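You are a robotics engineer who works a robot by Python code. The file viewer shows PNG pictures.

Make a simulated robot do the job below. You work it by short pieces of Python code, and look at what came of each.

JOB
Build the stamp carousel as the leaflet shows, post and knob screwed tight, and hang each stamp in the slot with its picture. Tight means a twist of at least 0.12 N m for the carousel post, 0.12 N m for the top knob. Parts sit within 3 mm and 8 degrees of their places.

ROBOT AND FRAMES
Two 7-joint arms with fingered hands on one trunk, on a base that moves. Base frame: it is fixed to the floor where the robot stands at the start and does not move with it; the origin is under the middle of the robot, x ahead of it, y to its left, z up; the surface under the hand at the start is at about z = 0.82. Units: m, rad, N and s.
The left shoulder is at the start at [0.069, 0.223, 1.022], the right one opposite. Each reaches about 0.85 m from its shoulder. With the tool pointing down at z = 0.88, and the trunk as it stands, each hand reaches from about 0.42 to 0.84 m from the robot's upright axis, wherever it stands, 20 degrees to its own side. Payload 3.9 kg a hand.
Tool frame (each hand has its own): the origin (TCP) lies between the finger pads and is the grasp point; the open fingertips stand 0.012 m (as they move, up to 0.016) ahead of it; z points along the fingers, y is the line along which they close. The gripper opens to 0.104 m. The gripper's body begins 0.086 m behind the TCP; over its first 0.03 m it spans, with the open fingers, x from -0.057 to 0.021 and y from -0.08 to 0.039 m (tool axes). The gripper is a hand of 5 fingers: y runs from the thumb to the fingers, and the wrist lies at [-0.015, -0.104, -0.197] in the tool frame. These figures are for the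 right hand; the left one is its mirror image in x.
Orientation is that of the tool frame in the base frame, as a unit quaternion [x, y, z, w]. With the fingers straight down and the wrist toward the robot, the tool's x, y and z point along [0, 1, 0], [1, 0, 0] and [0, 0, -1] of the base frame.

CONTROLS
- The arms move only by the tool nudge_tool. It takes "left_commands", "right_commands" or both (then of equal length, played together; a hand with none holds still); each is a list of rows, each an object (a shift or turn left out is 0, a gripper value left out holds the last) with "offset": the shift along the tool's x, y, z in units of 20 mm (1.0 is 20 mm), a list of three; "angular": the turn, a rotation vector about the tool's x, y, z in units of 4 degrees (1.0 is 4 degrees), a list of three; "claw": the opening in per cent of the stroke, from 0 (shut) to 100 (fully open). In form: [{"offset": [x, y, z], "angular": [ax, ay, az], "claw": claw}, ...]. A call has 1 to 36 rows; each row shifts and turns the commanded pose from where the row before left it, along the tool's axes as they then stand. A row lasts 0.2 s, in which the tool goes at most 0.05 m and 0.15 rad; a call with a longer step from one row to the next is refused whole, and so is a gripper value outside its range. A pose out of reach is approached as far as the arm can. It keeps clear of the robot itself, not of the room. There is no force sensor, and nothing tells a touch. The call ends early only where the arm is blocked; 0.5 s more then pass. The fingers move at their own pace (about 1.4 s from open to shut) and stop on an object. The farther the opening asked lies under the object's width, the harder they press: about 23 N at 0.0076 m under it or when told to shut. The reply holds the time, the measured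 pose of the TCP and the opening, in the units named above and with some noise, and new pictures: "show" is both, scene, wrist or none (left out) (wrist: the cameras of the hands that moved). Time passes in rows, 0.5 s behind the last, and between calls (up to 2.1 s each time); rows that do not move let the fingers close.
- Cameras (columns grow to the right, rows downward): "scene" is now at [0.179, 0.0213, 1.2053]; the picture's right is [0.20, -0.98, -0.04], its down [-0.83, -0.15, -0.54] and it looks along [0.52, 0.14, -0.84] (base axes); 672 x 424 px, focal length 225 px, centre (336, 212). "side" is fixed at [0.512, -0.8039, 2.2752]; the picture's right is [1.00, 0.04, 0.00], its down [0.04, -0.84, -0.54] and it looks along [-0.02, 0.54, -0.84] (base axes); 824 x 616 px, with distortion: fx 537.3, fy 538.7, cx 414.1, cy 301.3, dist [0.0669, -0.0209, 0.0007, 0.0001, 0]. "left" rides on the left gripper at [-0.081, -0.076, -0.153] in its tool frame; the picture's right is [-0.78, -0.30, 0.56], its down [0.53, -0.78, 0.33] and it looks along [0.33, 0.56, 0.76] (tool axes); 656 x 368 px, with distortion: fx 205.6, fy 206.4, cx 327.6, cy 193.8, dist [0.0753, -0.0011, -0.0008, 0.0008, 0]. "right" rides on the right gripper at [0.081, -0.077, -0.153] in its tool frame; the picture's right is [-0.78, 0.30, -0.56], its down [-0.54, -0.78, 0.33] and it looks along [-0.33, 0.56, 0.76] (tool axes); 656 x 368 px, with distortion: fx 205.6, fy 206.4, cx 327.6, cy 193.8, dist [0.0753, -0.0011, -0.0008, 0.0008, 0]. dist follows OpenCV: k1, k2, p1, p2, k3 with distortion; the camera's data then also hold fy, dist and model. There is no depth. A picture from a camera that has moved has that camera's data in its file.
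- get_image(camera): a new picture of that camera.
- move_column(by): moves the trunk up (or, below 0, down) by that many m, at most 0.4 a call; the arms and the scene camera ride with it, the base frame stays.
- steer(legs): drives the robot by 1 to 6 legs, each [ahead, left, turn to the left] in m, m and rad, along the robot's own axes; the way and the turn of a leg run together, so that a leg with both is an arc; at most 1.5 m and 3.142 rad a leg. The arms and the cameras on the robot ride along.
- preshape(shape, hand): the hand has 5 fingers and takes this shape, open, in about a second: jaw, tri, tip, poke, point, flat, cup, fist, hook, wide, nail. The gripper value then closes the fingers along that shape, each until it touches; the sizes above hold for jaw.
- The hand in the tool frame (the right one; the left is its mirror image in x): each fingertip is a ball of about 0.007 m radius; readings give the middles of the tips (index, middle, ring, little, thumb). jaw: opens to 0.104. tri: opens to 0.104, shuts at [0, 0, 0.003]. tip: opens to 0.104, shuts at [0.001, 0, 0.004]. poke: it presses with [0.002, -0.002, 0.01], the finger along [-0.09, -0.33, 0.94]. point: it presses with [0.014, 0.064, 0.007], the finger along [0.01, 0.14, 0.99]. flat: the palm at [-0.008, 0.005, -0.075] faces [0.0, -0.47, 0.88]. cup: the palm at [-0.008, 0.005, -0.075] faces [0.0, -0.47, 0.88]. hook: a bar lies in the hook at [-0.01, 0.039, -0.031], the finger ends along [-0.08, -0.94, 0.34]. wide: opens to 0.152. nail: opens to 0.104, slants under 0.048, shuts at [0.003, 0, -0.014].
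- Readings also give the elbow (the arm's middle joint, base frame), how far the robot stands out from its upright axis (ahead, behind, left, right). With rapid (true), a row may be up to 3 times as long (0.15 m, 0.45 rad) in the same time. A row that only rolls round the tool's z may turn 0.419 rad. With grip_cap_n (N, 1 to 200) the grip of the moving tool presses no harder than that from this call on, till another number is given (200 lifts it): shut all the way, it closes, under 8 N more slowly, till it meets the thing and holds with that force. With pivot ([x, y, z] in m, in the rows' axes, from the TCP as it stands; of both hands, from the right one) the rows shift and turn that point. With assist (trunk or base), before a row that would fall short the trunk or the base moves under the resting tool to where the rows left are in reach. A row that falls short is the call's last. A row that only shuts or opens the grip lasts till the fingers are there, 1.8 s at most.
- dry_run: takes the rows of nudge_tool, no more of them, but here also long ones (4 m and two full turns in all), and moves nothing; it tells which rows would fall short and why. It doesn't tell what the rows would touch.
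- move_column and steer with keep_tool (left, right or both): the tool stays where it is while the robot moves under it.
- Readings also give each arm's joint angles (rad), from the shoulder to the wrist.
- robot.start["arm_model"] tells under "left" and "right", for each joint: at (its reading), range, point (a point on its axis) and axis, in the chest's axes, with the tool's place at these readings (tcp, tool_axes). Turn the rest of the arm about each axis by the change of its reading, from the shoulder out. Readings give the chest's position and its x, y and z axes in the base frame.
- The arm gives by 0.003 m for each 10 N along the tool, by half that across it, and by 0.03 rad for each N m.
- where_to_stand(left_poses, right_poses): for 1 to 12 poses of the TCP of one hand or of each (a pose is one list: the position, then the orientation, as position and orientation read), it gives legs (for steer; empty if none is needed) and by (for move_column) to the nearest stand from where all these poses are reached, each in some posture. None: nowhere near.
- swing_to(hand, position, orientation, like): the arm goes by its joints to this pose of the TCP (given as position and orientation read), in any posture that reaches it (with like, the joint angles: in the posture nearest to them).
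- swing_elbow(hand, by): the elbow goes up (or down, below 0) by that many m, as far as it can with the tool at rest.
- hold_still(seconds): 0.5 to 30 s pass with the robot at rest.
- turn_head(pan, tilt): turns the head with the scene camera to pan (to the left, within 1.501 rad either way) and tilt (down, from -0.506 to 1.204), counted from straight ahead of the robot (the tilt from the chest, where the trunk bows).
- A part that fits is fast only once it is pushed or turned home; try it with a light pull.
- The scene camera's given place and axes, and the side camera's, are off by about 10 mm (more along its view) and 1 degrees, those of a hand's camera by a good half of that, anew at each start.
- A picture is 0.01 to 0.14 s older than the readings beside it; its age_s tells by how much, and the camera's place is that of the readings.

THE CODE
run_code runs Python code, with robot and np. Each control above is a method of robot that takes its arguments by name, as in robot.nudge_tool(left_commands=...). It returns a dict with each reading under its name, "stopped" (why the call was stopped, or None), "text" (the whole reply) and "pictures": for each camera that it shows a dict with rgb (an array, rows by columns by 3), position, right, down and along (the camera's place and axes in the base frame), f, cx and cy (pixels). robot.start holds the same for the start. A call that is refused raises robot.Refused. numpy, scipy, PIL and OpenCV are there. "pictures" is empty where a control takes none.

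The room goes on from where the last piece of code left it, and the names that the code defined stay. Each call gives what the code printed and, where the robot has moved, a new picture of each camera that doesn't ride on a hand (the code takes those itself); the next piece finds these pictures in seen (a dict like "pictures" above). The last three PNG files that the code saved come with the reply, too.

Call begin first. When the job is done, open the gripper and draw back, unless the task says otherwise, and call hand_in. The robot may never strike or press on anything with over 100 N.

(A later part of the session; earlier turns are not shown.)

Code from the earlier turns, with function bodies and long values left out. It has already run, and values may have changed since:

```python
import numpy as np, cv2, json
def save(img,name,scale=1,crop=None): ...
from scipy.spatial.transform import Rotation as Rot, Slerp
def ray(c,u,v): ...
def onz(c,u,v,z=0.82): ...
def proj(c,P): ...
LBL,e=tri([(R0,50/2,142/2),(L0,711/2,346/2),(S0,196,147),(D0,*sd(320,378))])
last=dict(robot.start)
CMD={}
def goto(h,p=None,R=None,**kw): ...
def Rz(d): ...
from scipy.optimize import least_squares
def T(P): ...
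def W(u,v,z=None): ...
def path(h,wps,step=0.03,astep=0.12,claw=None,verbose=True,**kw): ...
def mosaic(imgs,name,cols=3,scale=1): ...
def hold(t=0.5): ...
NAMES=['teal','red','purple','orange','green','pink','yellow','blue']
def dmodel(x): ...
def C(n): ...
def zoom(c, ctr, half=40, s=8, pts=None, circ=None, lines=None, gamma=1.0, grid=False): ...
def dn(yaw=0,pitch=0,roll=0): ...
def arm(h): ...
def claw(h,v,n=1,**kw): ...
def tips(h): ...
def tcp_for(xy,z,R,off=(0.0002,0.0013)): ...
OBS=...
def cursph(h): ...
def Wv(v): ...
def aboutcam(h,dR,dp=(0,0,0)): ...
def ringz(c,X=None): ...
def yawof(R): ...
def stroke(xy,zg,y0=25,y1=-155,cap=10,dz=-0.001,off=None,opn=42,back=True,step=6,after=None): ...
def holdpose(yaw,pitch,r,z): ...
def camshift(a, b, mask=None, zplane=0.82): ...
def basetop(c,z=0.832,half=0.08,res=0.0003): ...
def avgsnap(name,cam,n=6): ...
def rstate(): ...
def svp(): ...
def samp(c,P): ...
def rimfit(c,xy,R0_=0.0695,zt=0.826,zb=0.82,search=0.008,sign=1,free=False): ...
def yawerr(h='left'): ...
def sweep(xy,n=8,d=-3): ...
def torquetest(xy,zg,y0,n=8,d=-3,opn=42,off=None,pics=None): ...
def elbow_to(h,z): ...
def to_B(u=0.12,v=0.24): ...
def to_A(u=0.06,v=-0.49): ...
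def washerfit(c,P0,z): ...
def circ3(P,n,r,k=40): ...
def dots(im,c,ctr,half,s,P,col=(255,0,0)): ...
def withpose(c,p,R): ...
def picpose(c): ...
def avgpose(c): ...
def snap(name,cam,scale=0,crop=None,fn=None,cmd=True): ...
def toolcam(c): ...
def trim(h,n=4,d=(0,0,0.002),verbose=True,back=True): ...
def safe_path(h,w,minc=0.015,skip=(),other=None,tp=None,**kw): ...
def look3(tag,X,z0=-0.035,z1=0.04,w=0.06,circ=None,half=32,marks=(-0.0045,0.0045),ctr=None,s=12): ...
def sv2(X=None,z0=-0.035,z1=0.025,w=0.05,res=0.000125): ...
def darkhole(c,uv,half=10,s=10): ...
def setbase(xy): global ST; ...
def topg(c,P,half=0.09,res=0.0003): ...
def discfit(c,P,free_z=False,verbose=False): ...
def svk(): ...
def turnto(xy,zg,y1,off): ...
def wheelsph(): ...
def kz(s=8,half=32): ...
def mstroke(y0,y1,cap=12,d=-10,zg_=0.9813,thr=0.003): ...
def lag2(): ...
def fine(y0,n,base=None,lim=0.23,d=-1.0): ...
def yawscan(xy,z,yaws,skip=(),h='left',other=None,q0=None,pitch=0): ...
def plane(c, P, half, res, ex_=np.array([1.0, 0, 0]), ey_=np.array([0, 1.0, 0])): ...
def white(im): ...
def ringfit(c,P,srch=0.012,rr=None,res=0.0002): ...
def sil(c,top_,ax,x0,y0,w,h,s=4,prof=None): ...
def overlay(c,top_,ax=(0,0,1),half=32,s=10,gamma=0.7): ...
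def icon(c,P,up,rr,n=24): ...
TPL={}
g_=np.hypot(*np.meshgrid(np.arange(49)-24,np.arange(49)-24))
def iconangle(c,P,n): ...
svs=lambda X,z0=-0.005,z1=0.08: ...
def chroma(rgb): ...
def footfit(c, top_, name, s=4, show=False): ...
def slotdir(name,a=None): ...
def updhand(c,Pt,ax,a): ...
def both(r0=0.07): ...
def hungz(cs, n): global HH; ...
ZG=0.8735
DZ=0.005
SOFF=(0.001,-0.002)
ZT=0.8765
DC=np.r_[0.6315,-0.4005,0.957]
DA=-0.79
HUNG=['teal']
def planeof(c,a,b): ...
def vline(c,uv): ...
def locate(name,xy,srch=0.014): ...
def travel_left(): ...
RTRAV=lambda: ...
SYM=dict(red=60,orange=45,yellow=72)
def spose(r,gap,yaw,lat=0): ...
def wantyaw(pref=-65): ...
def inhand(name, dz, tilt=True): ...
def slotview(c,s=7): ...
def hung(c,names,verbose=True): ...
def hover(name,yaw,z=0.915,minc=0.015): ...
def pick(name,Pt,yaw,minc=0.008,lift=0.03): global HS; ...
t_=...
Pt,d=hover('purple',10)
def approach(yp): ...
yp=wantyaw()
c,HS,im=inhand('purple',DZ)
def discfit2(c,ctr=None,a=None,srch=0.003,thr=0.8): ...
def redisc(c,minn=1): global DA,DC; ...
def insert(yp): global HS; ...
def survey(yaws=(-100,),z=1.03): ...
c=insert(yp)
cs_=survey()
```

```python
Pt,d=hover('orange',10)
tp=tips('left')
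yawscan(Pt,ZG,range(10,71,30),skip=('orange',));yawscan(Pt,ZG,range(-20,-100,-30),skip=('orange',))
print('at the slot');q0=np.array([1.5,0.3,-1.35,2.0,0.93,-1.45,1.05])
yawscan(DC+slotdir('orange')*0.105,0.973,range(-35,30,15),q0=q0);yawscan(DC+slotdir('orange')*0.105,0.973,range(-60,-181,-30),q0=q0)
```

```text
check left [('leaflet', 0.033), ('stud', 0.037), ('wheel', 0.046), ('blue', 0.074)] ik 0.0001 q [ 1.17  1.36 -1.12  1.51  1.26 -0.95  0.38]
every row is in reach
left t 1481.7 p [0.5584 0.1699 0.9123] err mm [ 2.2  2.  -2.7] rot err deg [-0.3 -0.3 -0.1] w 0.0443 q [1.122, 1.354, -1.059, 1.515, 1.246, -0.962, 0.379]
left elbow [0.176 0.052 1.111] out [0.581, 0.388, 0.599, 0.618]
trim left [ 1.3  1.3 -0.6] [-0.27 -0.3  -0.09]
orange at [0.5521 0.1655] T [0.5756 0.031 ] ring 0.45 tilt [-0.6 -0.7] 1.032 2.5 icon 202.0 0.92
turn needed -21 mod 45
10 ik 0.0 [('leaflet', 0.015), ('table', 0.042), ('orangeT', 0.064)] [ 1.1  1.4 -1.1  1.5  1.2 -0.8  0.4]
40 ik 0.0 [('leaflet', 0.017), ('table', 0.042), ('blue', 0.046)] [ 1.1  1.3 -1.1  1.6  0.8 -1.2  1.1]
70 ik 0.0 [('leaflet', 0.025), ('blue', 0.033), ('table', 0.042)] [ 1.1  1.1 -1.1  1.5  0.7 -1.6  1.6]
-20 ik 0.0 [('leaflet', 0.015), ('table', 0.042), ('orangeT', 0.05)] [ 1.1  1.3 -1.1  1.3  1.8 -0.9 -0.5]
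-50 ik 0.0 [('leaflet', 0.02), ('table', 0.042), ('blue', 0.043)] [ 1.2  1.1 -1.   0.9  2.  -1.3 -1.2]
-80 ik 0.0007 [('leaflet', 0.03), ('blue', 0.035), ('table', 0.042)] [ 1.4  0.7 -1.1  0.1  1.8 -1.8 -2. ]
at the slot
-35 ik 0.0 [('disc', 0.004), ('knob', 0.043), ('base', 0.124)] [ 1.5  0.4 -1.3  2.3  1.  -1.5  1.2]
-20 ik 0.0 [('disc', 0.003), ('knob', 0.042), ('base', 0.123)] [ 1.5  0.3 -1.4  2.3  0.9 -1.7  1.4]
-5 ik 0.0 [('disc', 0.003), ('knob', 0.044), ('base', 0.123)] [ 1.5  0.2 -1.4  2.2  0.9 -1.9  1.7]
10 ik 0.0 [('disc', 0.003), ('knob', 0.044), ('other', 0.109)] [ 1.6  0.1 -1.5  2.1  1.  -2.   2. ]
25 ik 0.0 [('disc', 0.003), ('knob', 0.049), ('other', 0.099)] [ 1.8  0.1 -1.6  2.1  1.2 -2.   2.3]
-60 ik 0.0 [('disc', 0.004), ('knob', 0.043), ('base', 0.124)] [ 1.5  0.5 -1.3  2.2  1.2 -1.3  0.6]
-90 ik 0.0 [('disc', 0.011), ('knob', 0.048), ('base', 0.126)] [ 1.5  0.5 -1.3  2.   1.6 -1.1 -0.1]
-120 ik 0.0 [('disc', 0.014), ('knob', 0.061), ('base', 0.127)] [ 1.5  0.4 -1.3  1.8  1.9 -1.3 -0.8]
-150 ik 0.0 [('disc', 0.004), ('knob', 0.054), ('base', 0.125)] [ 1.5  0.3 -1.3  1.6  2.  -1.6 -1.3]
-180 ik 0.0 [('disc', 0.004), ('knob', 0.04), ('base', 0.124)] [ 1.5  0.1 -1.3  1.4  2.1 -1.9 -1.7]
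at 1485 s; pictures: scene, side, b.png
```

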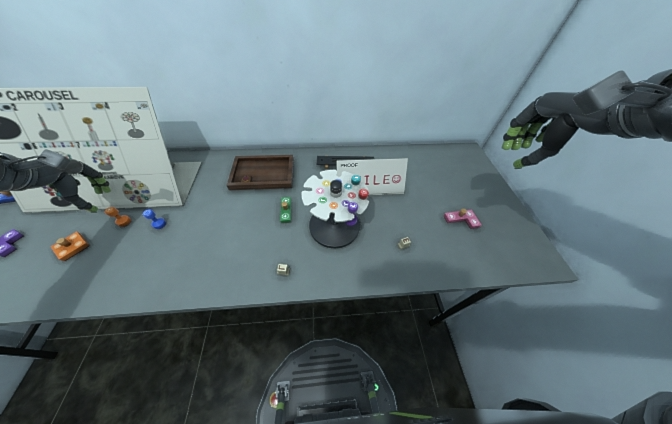

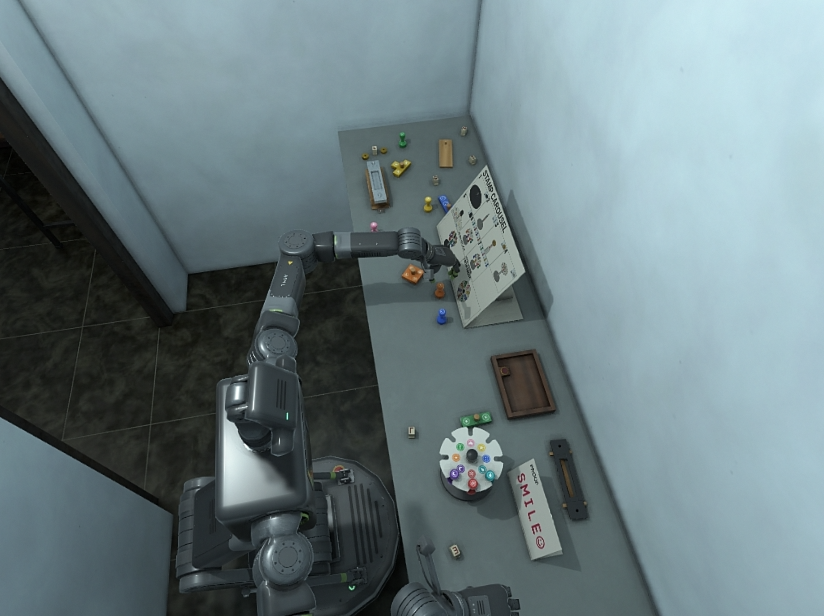

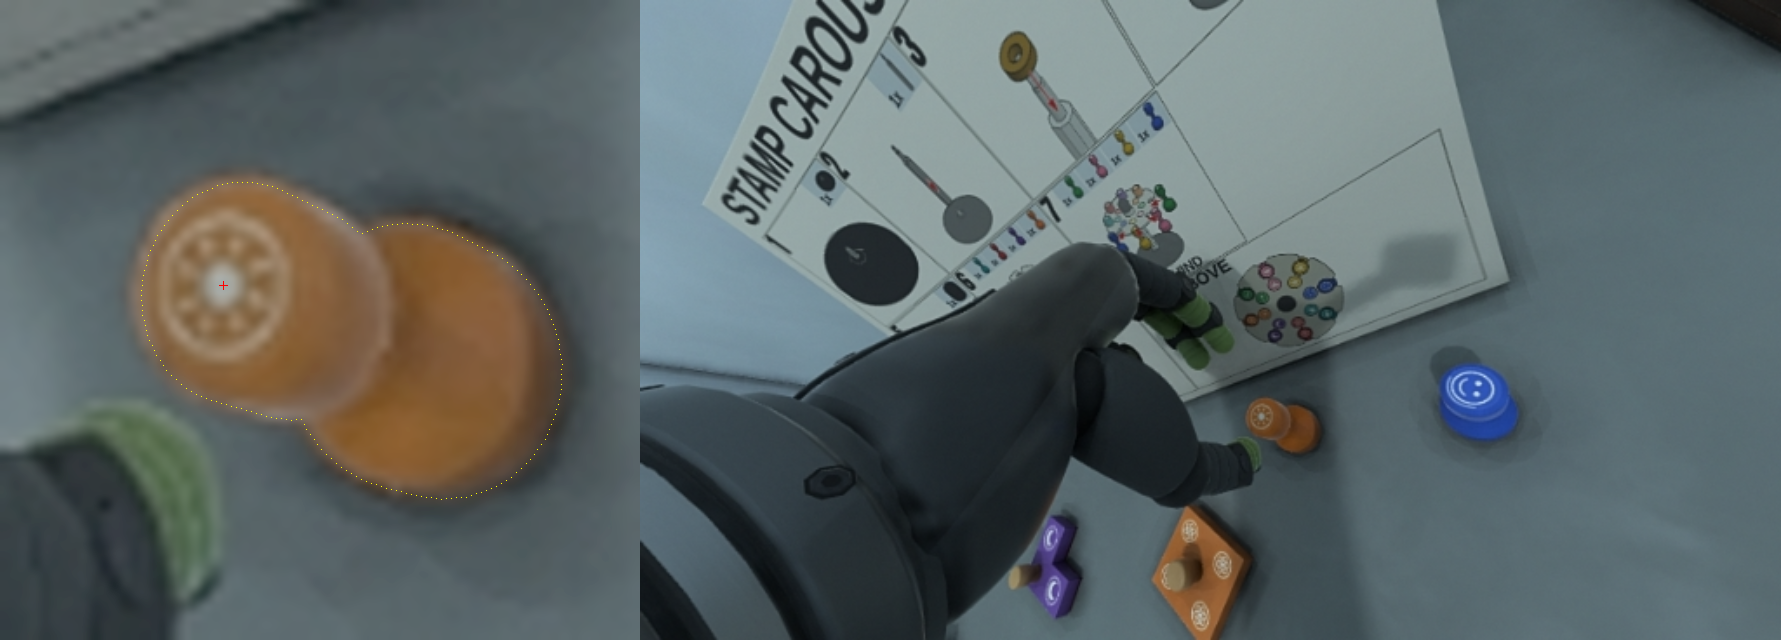

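```python
c=C('loc');print('leaflet foot',T(onz(c,379,208)),T(onz(c,480,168)),'model',T(LBL))
Pb,sc=ringfit(c,np.r_[0.563,0.069,ZT],0.015);print('blue',Pb,sc,iconangle(c,Pb,'blue'));t_=T(Pb);OBS['blue']=(t_[0],t_[1],0.018,0.878)
claw('left',38)
pick('orange',Pt,45)
goto('left',CMD['left'][0]+Wv(np.array([-0.03,0,0.04])),None,step=0.01,verbose=False)
yp=wantyaw(-20);print(yp);c=approach(yp);c,HS,im=inhand('orange',DZ)
mosaic([slotview(c),im],'b.png',cols=2)
```

```text
leaflet foot [0.6224 0.017  0.82  ] [ 0.625  -0.0934  0.82  ] model [0.6154 0.3025 0.8451]
blue [0.5604 0.068  0.8765] 0.5757296681404114 (np.float64(252.0), 0.76)
check left [('leaflet', 0.029), ('blue', 0.054), ('table', 0.063), ('orangeT', 0.074)] ik 0.0 q [ 1.14  1.26 -1.13  1.6   0.83 -1.27  1.19]
every row is in reach
trim left [-0.7 -0.8  0.6] [ 0.06  0.05 -0.2 ]
orange at [0.55  0.165] T [0.5733 0.0311] ring 0.51 tilt [ 0.2 -0.5] 1.016 1.4 icon 246.00000000000003 0.9
check left [('leaflet', 0.02), ('table', 0.042), ('blue', 0.046), ('orangeT', 0.066)] ik 0.0 q [ 1.08  1.25 -1.12  1.59  0.81 -1.23  1.22]
every row is in reach
left t 1490.9 p [0.553  0.1662 0.8715] err mm [ 1.1  0.  -2. ] rot err deg [0.  0.  0.3] w 0.0397 q [1.082, 1.248, -1.108, 1.592, 0.801, -1.246, 1.22]
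grip 0.0138 [[-9.6, 12.7, 4.5], [9.5, 13.5, 4.2], [-0.7, -17.8, 2.5]]
orange top in tool [-0.3 -0.4 -5. ] ring 0.56 tilt tool [-3.1  1.6] 0.973 0.3 icon 334.0 0.94 w 0.0138
place yaw -62.94116869165504
-17.941168691655037
check left [('stud', 0.064), ('wheel', 0.079), ('blue', 0.095), ('leaflet', 0.098)] ik 0.0 q [ 1.8   0.36 -1.4   1.91  1.18 -1.47  1.27]
every row is in reach
left t 1503.3 p [ 0.6234 -0.3886  1.0635] err mm [ 3.3  1.2 -1.5] rot err deg [-0.1  0.3  0.2] w 0.0131 q [1.876, 0.374, -1.475, 1.901, 1.229, -1.405, 1.285]
trim left [ 2.5  0.9 -1.4] [-0.03  0.38  0.07]
disc [ 0.6313 -0.4011] -0.776 ['teal', 'red', 'purple', 'orange', 'green', 'blue'] 0.52
   teal r 59.5 lat -0.6 turn 1 ring 0.50 match 0.91
   red r 62.5 lat 0.7 turn 3 ring 0.71 match 0.83
   purple r 59.9 lat 0.4 turn -5 ring 0.64 match 0.98
disc [ 0.6313 -0.4011  0.957 ] -0.776 6 0.51
check left [('other', 0.121), ('base', 0.126), ('table', 0.142), ('dieL', 0.142)] ik 0.0001 q [ 1.77  0.38 -1.61  2.29  0.99 -1.48  1.67]
every row is in reach
left t 1510.1 p [ 0.5295 -0.4047  0.9724] err mm [ 2.7 -2.6 -0.9] rot err deg [ 0.1 -0.2  0.2] w 0.0144 q [1.768, 0.368, -1.609, 2.278, 0.993, -1.484, 1.669]
trim left [ 1.2 -1.5 -0.4] [ 0.08 -0.09  0.19]
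disc [ 0.6302 -0.4018] -0.776 ['teal'] 0.0
orange top in tool [-0.2 -0.5 -5. ] ring 0.52 tilt tool [-0.9  0.9] 0.975 1.5 icon 336.0 0.93 w 0.0134
at 1513 s; pictures: scene, side, a.png, b.png
```

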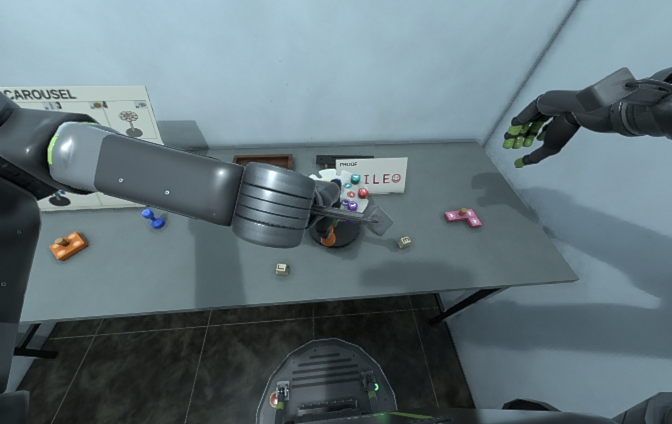

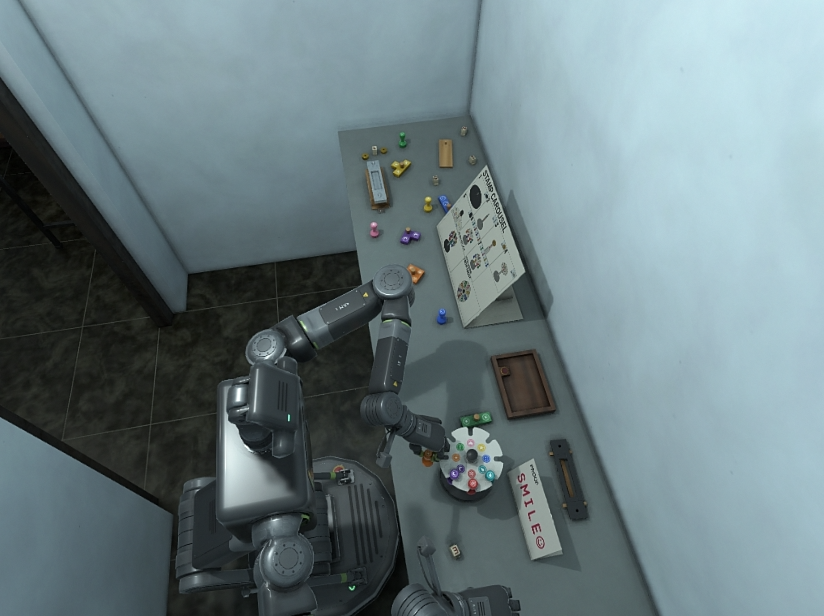

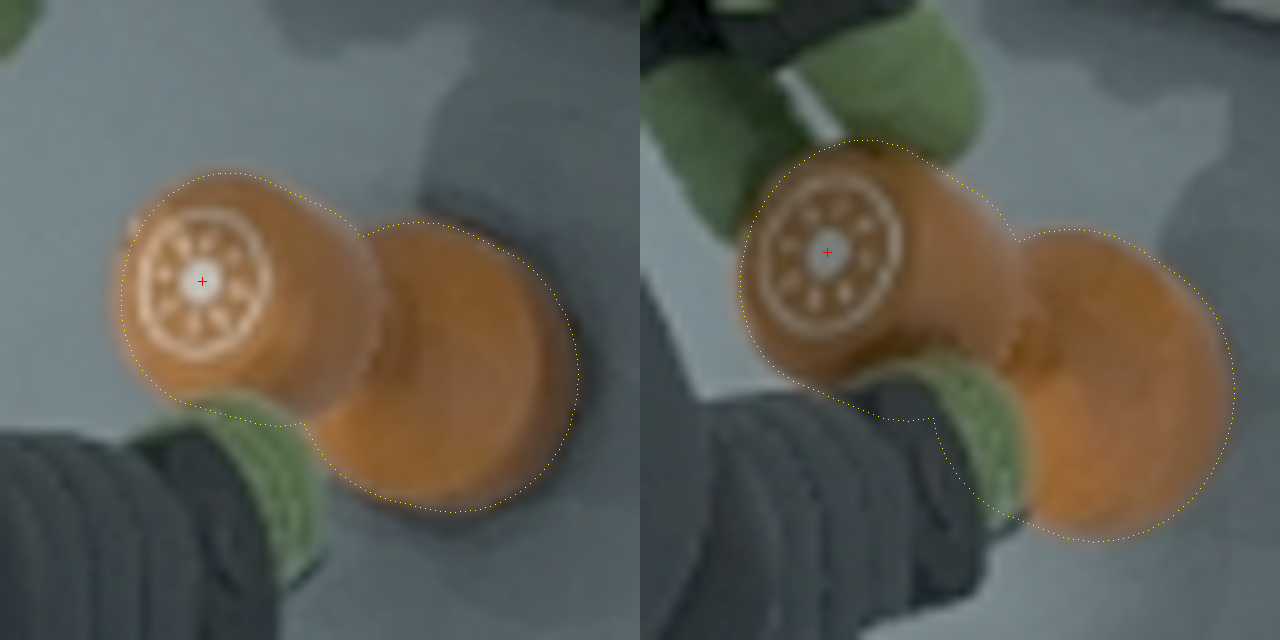

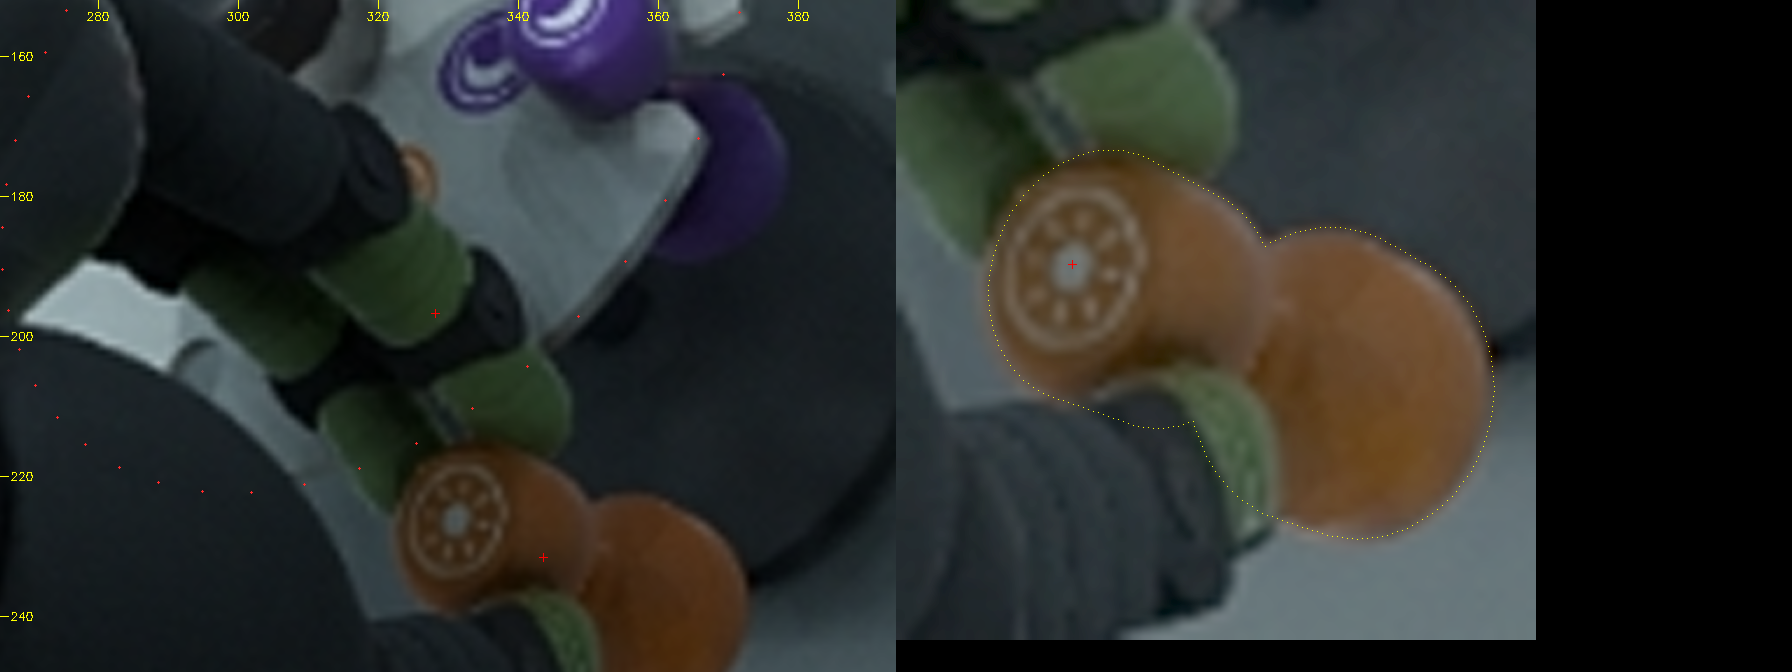

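```python
c=insert(yp);cs_=survey((-20,-110))
mosaic([zoom(k,DC,(80,80),6) for k in cs_],'b.png',cols=2)
```

```text
disc [ 0.6302 -0.4018] -0.776 ['teal'] 0.0
disc [ 0.6295 -0.4024] -0.776 ['teal'] 0.0
left t 1516.1 p [ 0.5634 -0.401   0.9738] err mm [-1.2  1.9  0.5] rot err deg [-0.  -0.2  0.2] w 0.0134 q [1.78, 0.346, -1.625, 2.149, 1.018, -1.443, 1.56]
orange top in tool [-0.2 -0.4 -5. ] ring 0.52 tilt tool [-0.9  0.9] 0 0 icon 336.0 0.92 w 0.0134
disc [ 0.6297 -0.4042] -0.776 ['teal'] 0.0
left t 1517.9 p [ 0.569  -0.4041  0.9703] err mm [-1.3  0.6  0.8] rot err deg [ 0.1 -0.3  0.2] w 0.0134 q [1.77, 0.337, -1.63, 2.126, 1.005, -1.435, 1.553]
orange top in tool [-0.1 -0.5 -5. ] ring 0.52 tilt tool [-0.9  0.9] 0 0 icon 336.0 0.93 w 0.0134
disc [ 0.6298 -0.4028] -0.776 ['teal'] 0.0
open [[-9.1, 19.0, 4.6], [8.1, 18.4, 4.8], [-0.2, -20.0, 2.9]]
disc [ 0.6307 -0.4037] -0.783 ['teal', 'purple', 'orange', 'green'] 0.46
disc [ 0.6325 -0.4033] -0.779 ['teal', 'red', 'purple', 'orange', 'green', 'pink', 'yellow', 'blue'] 0.68
   teal r 59.0 lat -0.5 turn -0 ring 0.58 match 0.96
   red r 62.0 lat 0.2 turn 4 ring 0.78 match 0.91
   purple r 59.9 lat -0.2 turn -4 ring 0.66 match 0.99
   orange r 61.9 lat 1.8 turn 4 ring 0.59 match 0.97
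disc [ 0.6324 -0.4033  0.957 ] -0.779 8 0.7
disc [ 0.6313 -0.4029] -0.771 ['teal', 'purple', 'orange', 'green', 'pink', 'yellow', 'blue'] 0.58
   teal r 59.3 lat -0.0 turn -1 ring 0.48 match 0.95
   red r 61.2 lat 0.6 turn 3 ring 0.62 match 0.62
   purple r 59.1 lat -0.6 turn -5 ring 0.57 match 0.94
   orange r 62.0 lat 1.2 turn 3 ring 0.50 match 0.95
disc [ 0.6313 -0.4029  0.957 ] -0.771 7 0.59
at 1528 s; pictures: scene, side, a.png, b.png
```

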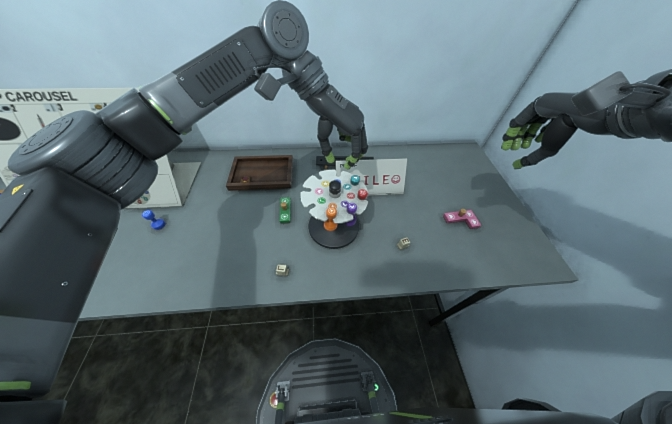

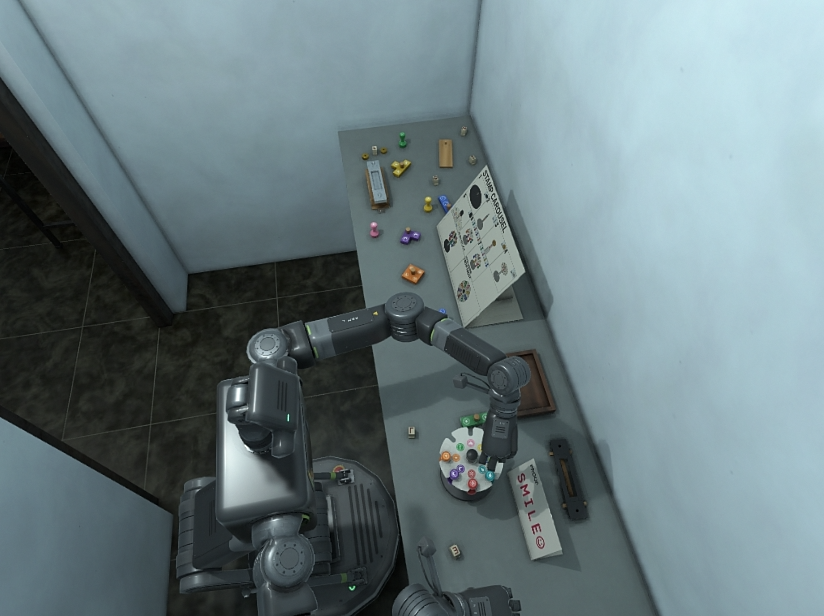

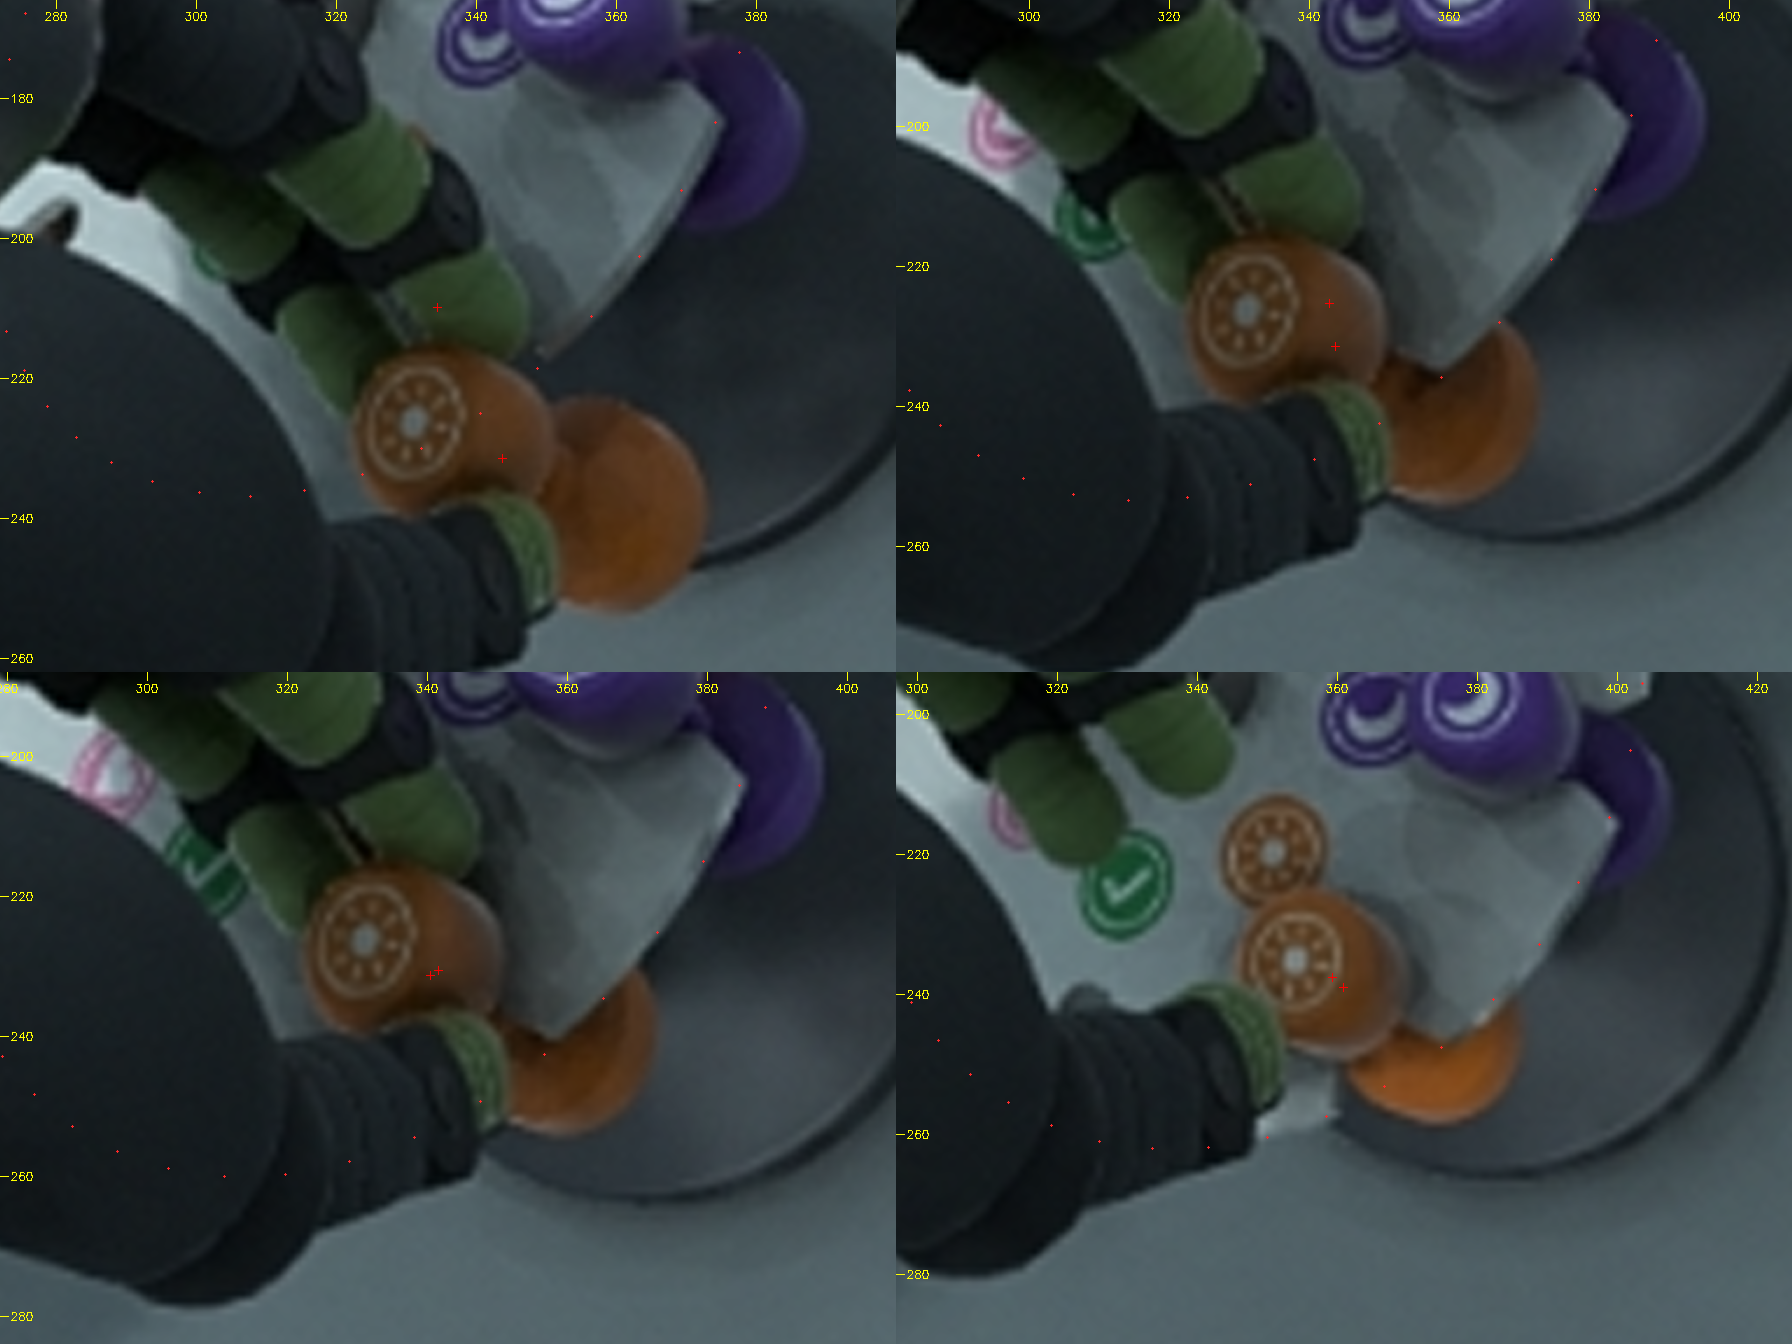

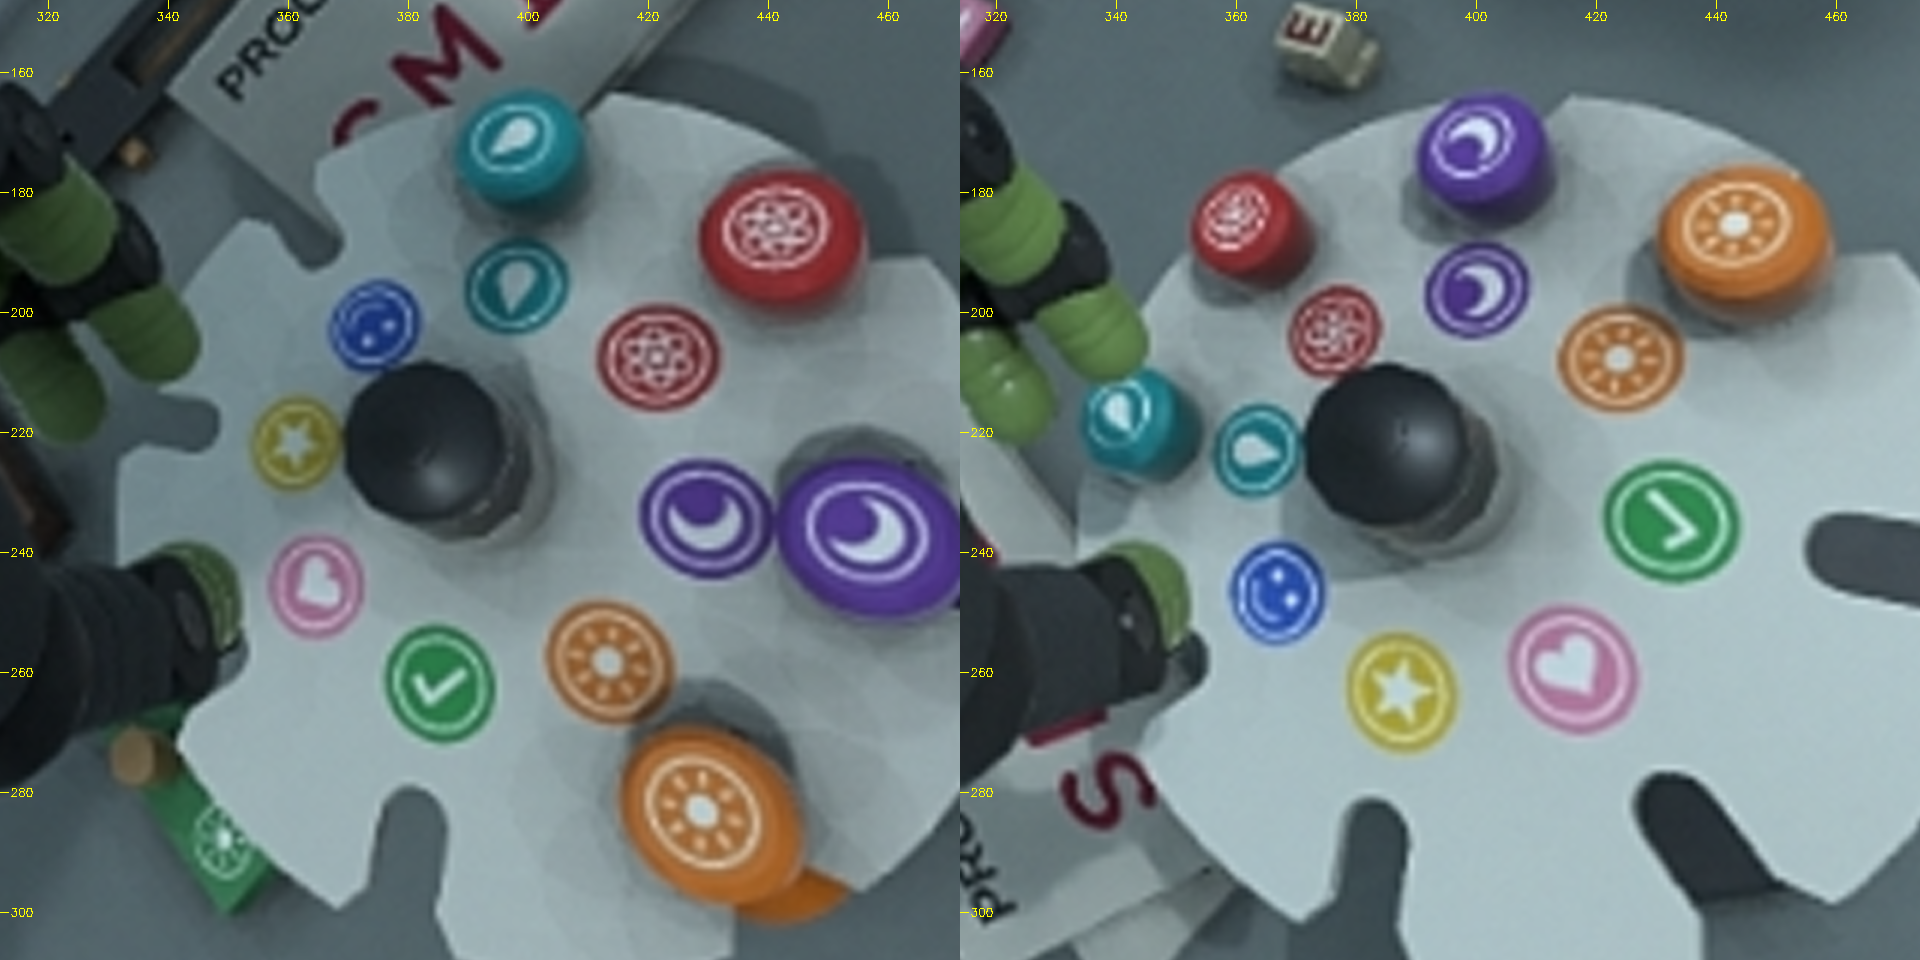

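```python
def iconobs(c,ctr=None,a=None,srch=0.004,thr=0.72):
    ctr=DC.copy() if ctr is None else ctr;a=DA if a is None else a;res=1.25*0.0077/24;m=(g_<20.5).astype(np.float32);obs={}
    H_,W_=c['rgb'].shape[:2]
    for k,n in enumerate(NAMES):
        an=a-k*np.pi/4;d=np.array([np.cos(an),np.sin(an),0]);P0=ctr+0.0369*d;u=-d;r=np.array([u[1],-u[0],0]);uv=proj(c,P0)
        if not(14<uv[0]<W_-14 and 12<uv[1]<H_-12): continue
        im,_,_=plane(c,P0,24*res+srch,res,r,-u);g=white(im);t=white(TPL[n]);ns=(g.shape[0]-49)//2
        t0=(t-(t*m).sum()/m.sum())*m;t0/=np.sqrt((t0**2).sum())
        cc=lambda A,K:cv2.matchTemplate(A.astype(np.float32),K.astype(np.float32),cv2.TM_CCORR)
        s=cc(g,t0)/np.sqrt(np.maximum(cc(g*g,m)-cc(g,m)**2/m.sum(),1e-6));i,j=np.unravel_index(np.argmax(s),s.shape)
        if s[i,j]<thr or min(i,j)==0 or max(i,j)==s.shape[0]-1: continue
        dx=0.5*(s[i,j-1]-s[i,j+1])/(s[i,j-1]-2*s[i,j]+s[i,j+1]);dy=0.5*(s[i-1,j]-s[i+1,j])/(s[i-1,j]-2*s[i,j]+s[i+1,j])
        obs[n]=proj(c,P0+r*(j+dx-ns)*res-u*(i+dy-ns)*res)
    return obs
def dpose(x): return np.r_[x[0],x[1],0.957],Rot.from_rotvec([x[3],x[4],0]).as_matrix()@Rz(np.degrees(x[2]))
def dloc(n,r,h=0): k=-NAMES.index(n)*np.pi/4;return np.array([r*np.cos(k),r*np.sin(k),h])
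DT=np.zeros(2)
def discfit3(c,wt=0.15,wa=0.0):
    obs=iconobs(c)
    if not obs: return None,[],9
    def f(x):
        p,R=dpose(x);return np.r_[np.concatenate([proj(c,p+R@dloc(n,0.0369))-uv for n,uv in obs.items()]),np.degrees(x[3:5]-DT)*wt*(1 if len(obs)>4 else 5),np.degrees(x[2]-DA)*(0.01 if len(obs)>2 else 1.0)]
    s=least_squares(f,np.r_[DC[:2],DA,DT],loss='soft_l1',f_scale=0.2,x_scale=[0.001,0.001,0.02,0.02,0.02])
    return s.x,list(obs),round(float(np.abs(s.fun[:-3]).max()),2)
def hung(c,names,verbose=True,wt=0.03):
    x,ns,res=discfit3(c,wt);o={}
    if x is None: return o
    p,R=dpose(x)
    for n in names:
        Pt,sc=ringfit(c,p+R@dloc(n,0.0605,0.0165),0.006);ia,s=iconangle(c,Pt,n);m=SYM.get(n,360)
        if s<0.6: continue
        og,w_=ray(c,*proj(c,Pt));t=((p+R[:,2]*0.0165-og)@R[:,2])/(w_@R[:,2]);L=(og+t*w_-p)@R;d=dloc(n,1)
        o[n]=(L@d*1000,L@np.array([-d[1],d[0],0])*1000,(ia-np.degrees(x[2])-135+m/2)%m-m/2,sc,s)
        if verbose: print('  ',n,'r %.1f lat %.1f turn %.0f ring %.2f match %.2f'%o[n])
    if verbose: print('disc',p[:2].round(4),round(x[2],3),'tilt',np.degrees(x[3:5]).round(1),len(ns),res)
    return o
for k in cs_: hung(k,HUNG)
for k in ('dA','dB','hv-135','hv-45'):
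    x,ns,res=discfit3(C(k),0.03);print(k,np.degrees(x[3:5]).round(1),len(ns),res)
```

```text
teal r 59.1 lat -0.0 turn -1 ring 0.58 match 0.96
   red r 61.7 lat 0.5 turn 3 ring 0.79 match 0.91
   purple r 59.4 lat -0.6 turn -5 ring 0.67 match 0.99
   orange r 61.9 lat 1.1 turn 3 ring 0.59 match 0.97
disc [ 0.6325 -0.4034] -0.775 tilt [ 1.3 -0.1] 8 0.55
   teal r 59.9 lat 0.1 turn -1 ring 0.48 match 0.95
   red r 62.3 lat 0.9 turn 3 ring 0.62 match 0.62
   purple r 59.5 lat -0.3 turn -3 ring 0.58 match 0.94
   orange r 61.9 lat 0.6 turn 3 ring 0.50 match 0.95
disc [ 0.6313 -0.4029] -0.767 tilt [ 2.4 -0.6] 8 0.2
dA [ 0.2 -0.3] 7 0.11
dB [0. 0.] 7 0.1
hv-135 [0.7 0.2] 8 0.19
hv-45 [0.2 0.2] 7 0.34
at 1528 s; pictures: none, as the robot has not moved
```

```python
DT=np.radians([1.9,-0.35])
def dheight(xy): return 0.957+DT[0]*(xy[1]-DC[1])-DT[1]*(xy[0]-DC[0])
def goyaw(p,yv,z=1.03):
    y0=yawof(CMD['left'][1]);y0=y0-360 if y0>110 else y0;p0=CMD['left'][0];ks=np.linspace(0,1,int(abs(yv-y0)/30)+2)[1:]
    path('left',[(np.r_[p0[:2],z],None)]+[(np.r_[(p0+(np.r_[p[:2],z]-p0)*k)[:2],z],dn(y0+(yv-y0)*k)) for k in ks],verbose=False,astep=0.12)
def reseat(n,yv,need,opn=24,over=0.0006):
    claw('left',opn);R=dn(yv);d=slotdir(n);P0=DC+d*(0.06+need);zd=dheight(P0);P0[2]=zd+0.0165
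    goyaw(P0,yv);goto('left',np.r_[P0[:2],1.008],R,step=0.01,verbose=False);trim('left')
    c=snap('l','left');Pt,sc=ringfit(c,P0,0.005);print(n,'head',((Pt-P0)*1000).round(1),round(sc,2),iconangle(c,Pt,n))
    if sc<0.3 or np.linalg.norm(Pt-P0)>0.003: Pt=P0;print('using the model place')
    tp_=tips('left');yc=((tp_[0,1]+tp_[1,1])/2-0.0156+tp_[4,1]+0.018)/2;gap=((tp_[0,1]+tp_[1,1])/2-0.0156)-yc
    p=tcp_for(Pt[:2],zd+0.0142,R,(0.0005,yc));print('gap',round(gap*1000,1))
    path('left',[(p+[0,0,0.02],R),(p,R)],step=0.004,verbose=False)
    ims=[];X=np.r_[Pt[:2],zd+0.008]
    def head():
        c=snap('l','left');Q,sc=ringfit(c,Pt,0.005);ims.append(zoom(c,X,(45,36),7));return ((Q-Pt)@d*1000).round(1)
    h0=head()
    goto('left',p-d*(gap+need+over),R,step=0.001,verbose=False);h1=head()
    goto('left',p-d*need,R,step=0.002,verbose=False);h2=head()
    print('head moved outward by',h0,h1,h2)
    goto('left',CMD['left'][0]+[0,0,0.016],None,step=0.003,verbose=False)
    goto('left',CMD['left'][0]+[0,0,0.024],None,step=0.008,verbose=False)
    return ims
ims=reseat('red',-103,0.0023)
cs_=survey((-110,))
mosaic(ims,'a.png',cols=3)
```

```text
trim left [-0.5  1.1  1.2] [ 0.01 -0.03 -0.17]
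red head [0.3 0.2 0. ] 0.67 (np.float64(34.0), 0.88)
gap 3.8
head moved outward by 0.6 -2.4 -2.3
disc [ 0.6314 -0.4011] -0.779 ['teal', 'purple', 'orange', 'green', 'pink', 'yellow', 'blue'] 0.67
   teal r 59.8 lat 0.0 turn -1 ring 0.49 match 0.96
   red r 60.4 lat 0.5 turn 1 ring 0.62 match 0.72
   purple r 59.4 lat -0.4 turn -5 ring 0.60 match 0.95
   orange r 61.8 lat 0.5 turn 3 ring 0.49 match 0.95
disc [ 0.6313 -0.4011] -0.774 tilt [ 2.6 -0.7] 8 0.25
at 1543 s; pictures: scene, side, a.png
```

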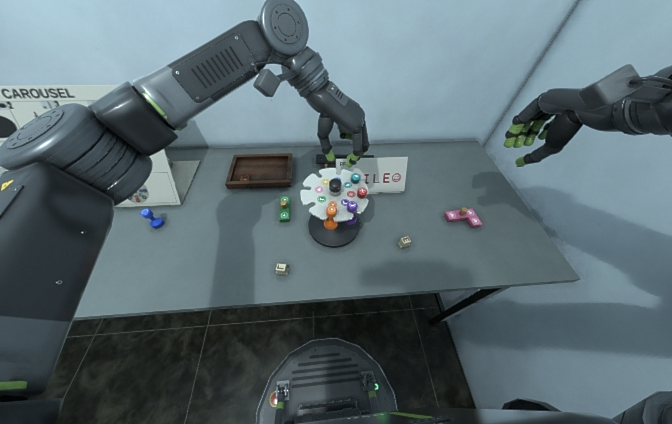

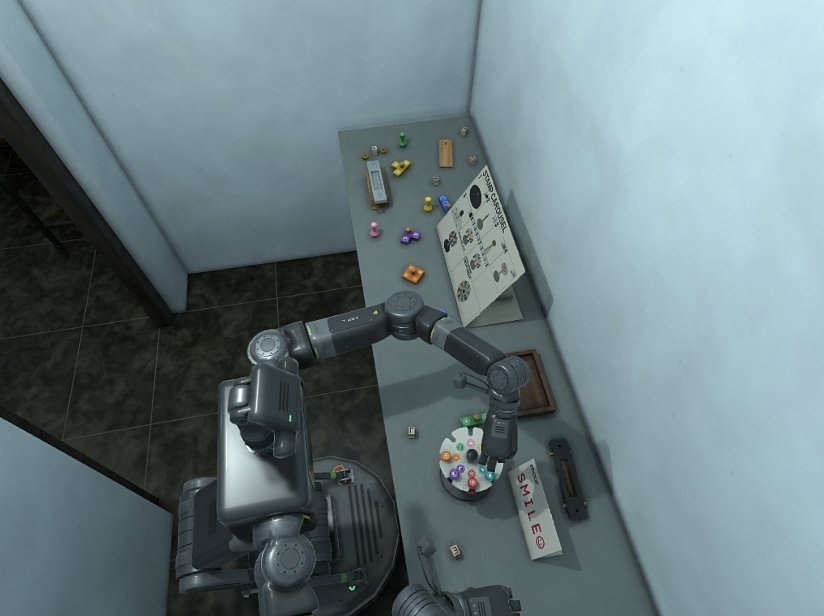

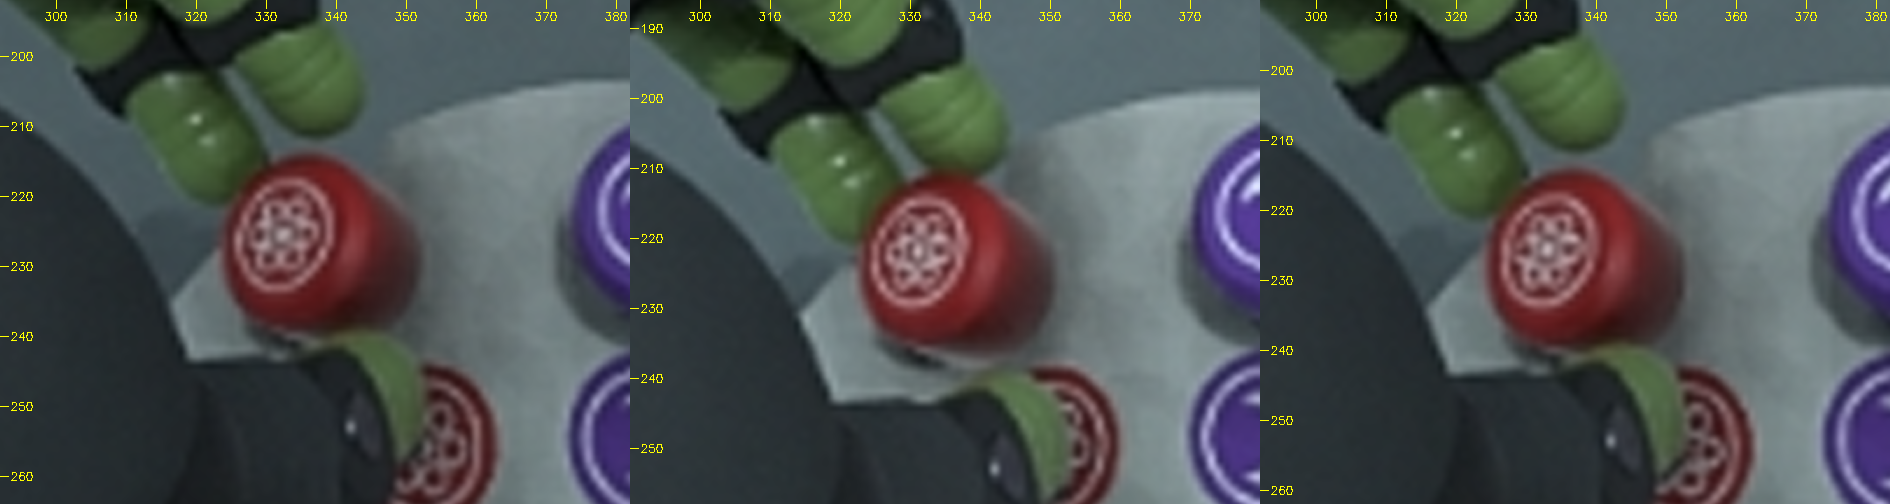

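```python
ims=reseat('orange',-14,0.0019,opn=23)
cs_=survey((-20,-110))
mosaic(ims,'a.png',cols=3)
goyaw(DC,-60,1.06);travel_left()
```

```text
trim left [-0.5 -0.4 -0.8] [-0.19 -0.16  0.23]
orange head [-0.3 -2.4  0. ] 0.52 (np.float64(274.0), 0.93)
gap 2.5
head moved outward by 0.7 -2.8 -2.4
disc [ 0.6308 -0.4035] -0.779 ['teal', 'red', 'purple', 'yellow', 'blue'] 0.39
   teal r 59.3 lat 0.0 turn -1 ring 0.61 match 0.96
   red r 59.9 lat 0.1 turn 3 ring 0.74 match 0.91
   purple r 59.4 lat -0.6 turn -5 ring 0.69 match 0.99
   orange r 59.4 lat 1.1 turn 4 ring 0.56 match 0.97
disc [ 0.6308 -0.4038] -0.771 tilt [ 1.2 -0.4] 8 0.41
disc [ 0.6309 -0.402 ] -0.776 ['teal', 'purple', 'green', 'pink', 'yellow', 'blue'] 0.66
   teal r 59.9 lat -0.0 turn -3 ring 0.46 match 0.96
   red r 60.3 lat 0.5 turn 3 ring 0.61 match 0.68
   purple r 59.4 lat -0.4 turn -5 ring 0.58 match 0.95
   orange r 59.3 lat 0.8 turn 4 ring 0.50 match 0.95
disc [ 0.6308 -0.402 ] -0.772 tilt [ 2.4 -0.7] 7 0.18
check left [('stud', 0.061), ('wheel', 0.076), ('card1', 0.163), ('card2', 0.196)] ik 0.0 q [ 2.02  0.98 -1.57  2.09  1.34 -1.45  1.13]
every row is in reach
left t 1568.4 p [ 0.5768 -0.1543  1.0825] err mm [1.9 1.1 2.5] rot err deg [ 0.1 -0.1 -0.3] w 0.0221 q [2.03, 0.963, -1.573, 2.077, 1.344, -1.456, 1.124]
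left elbow [ 0.329 -0.042  1.102] out [0.519, 0.388, 0.523, 0.619]
at 1570 s; pictures: scene, side, a.png
```

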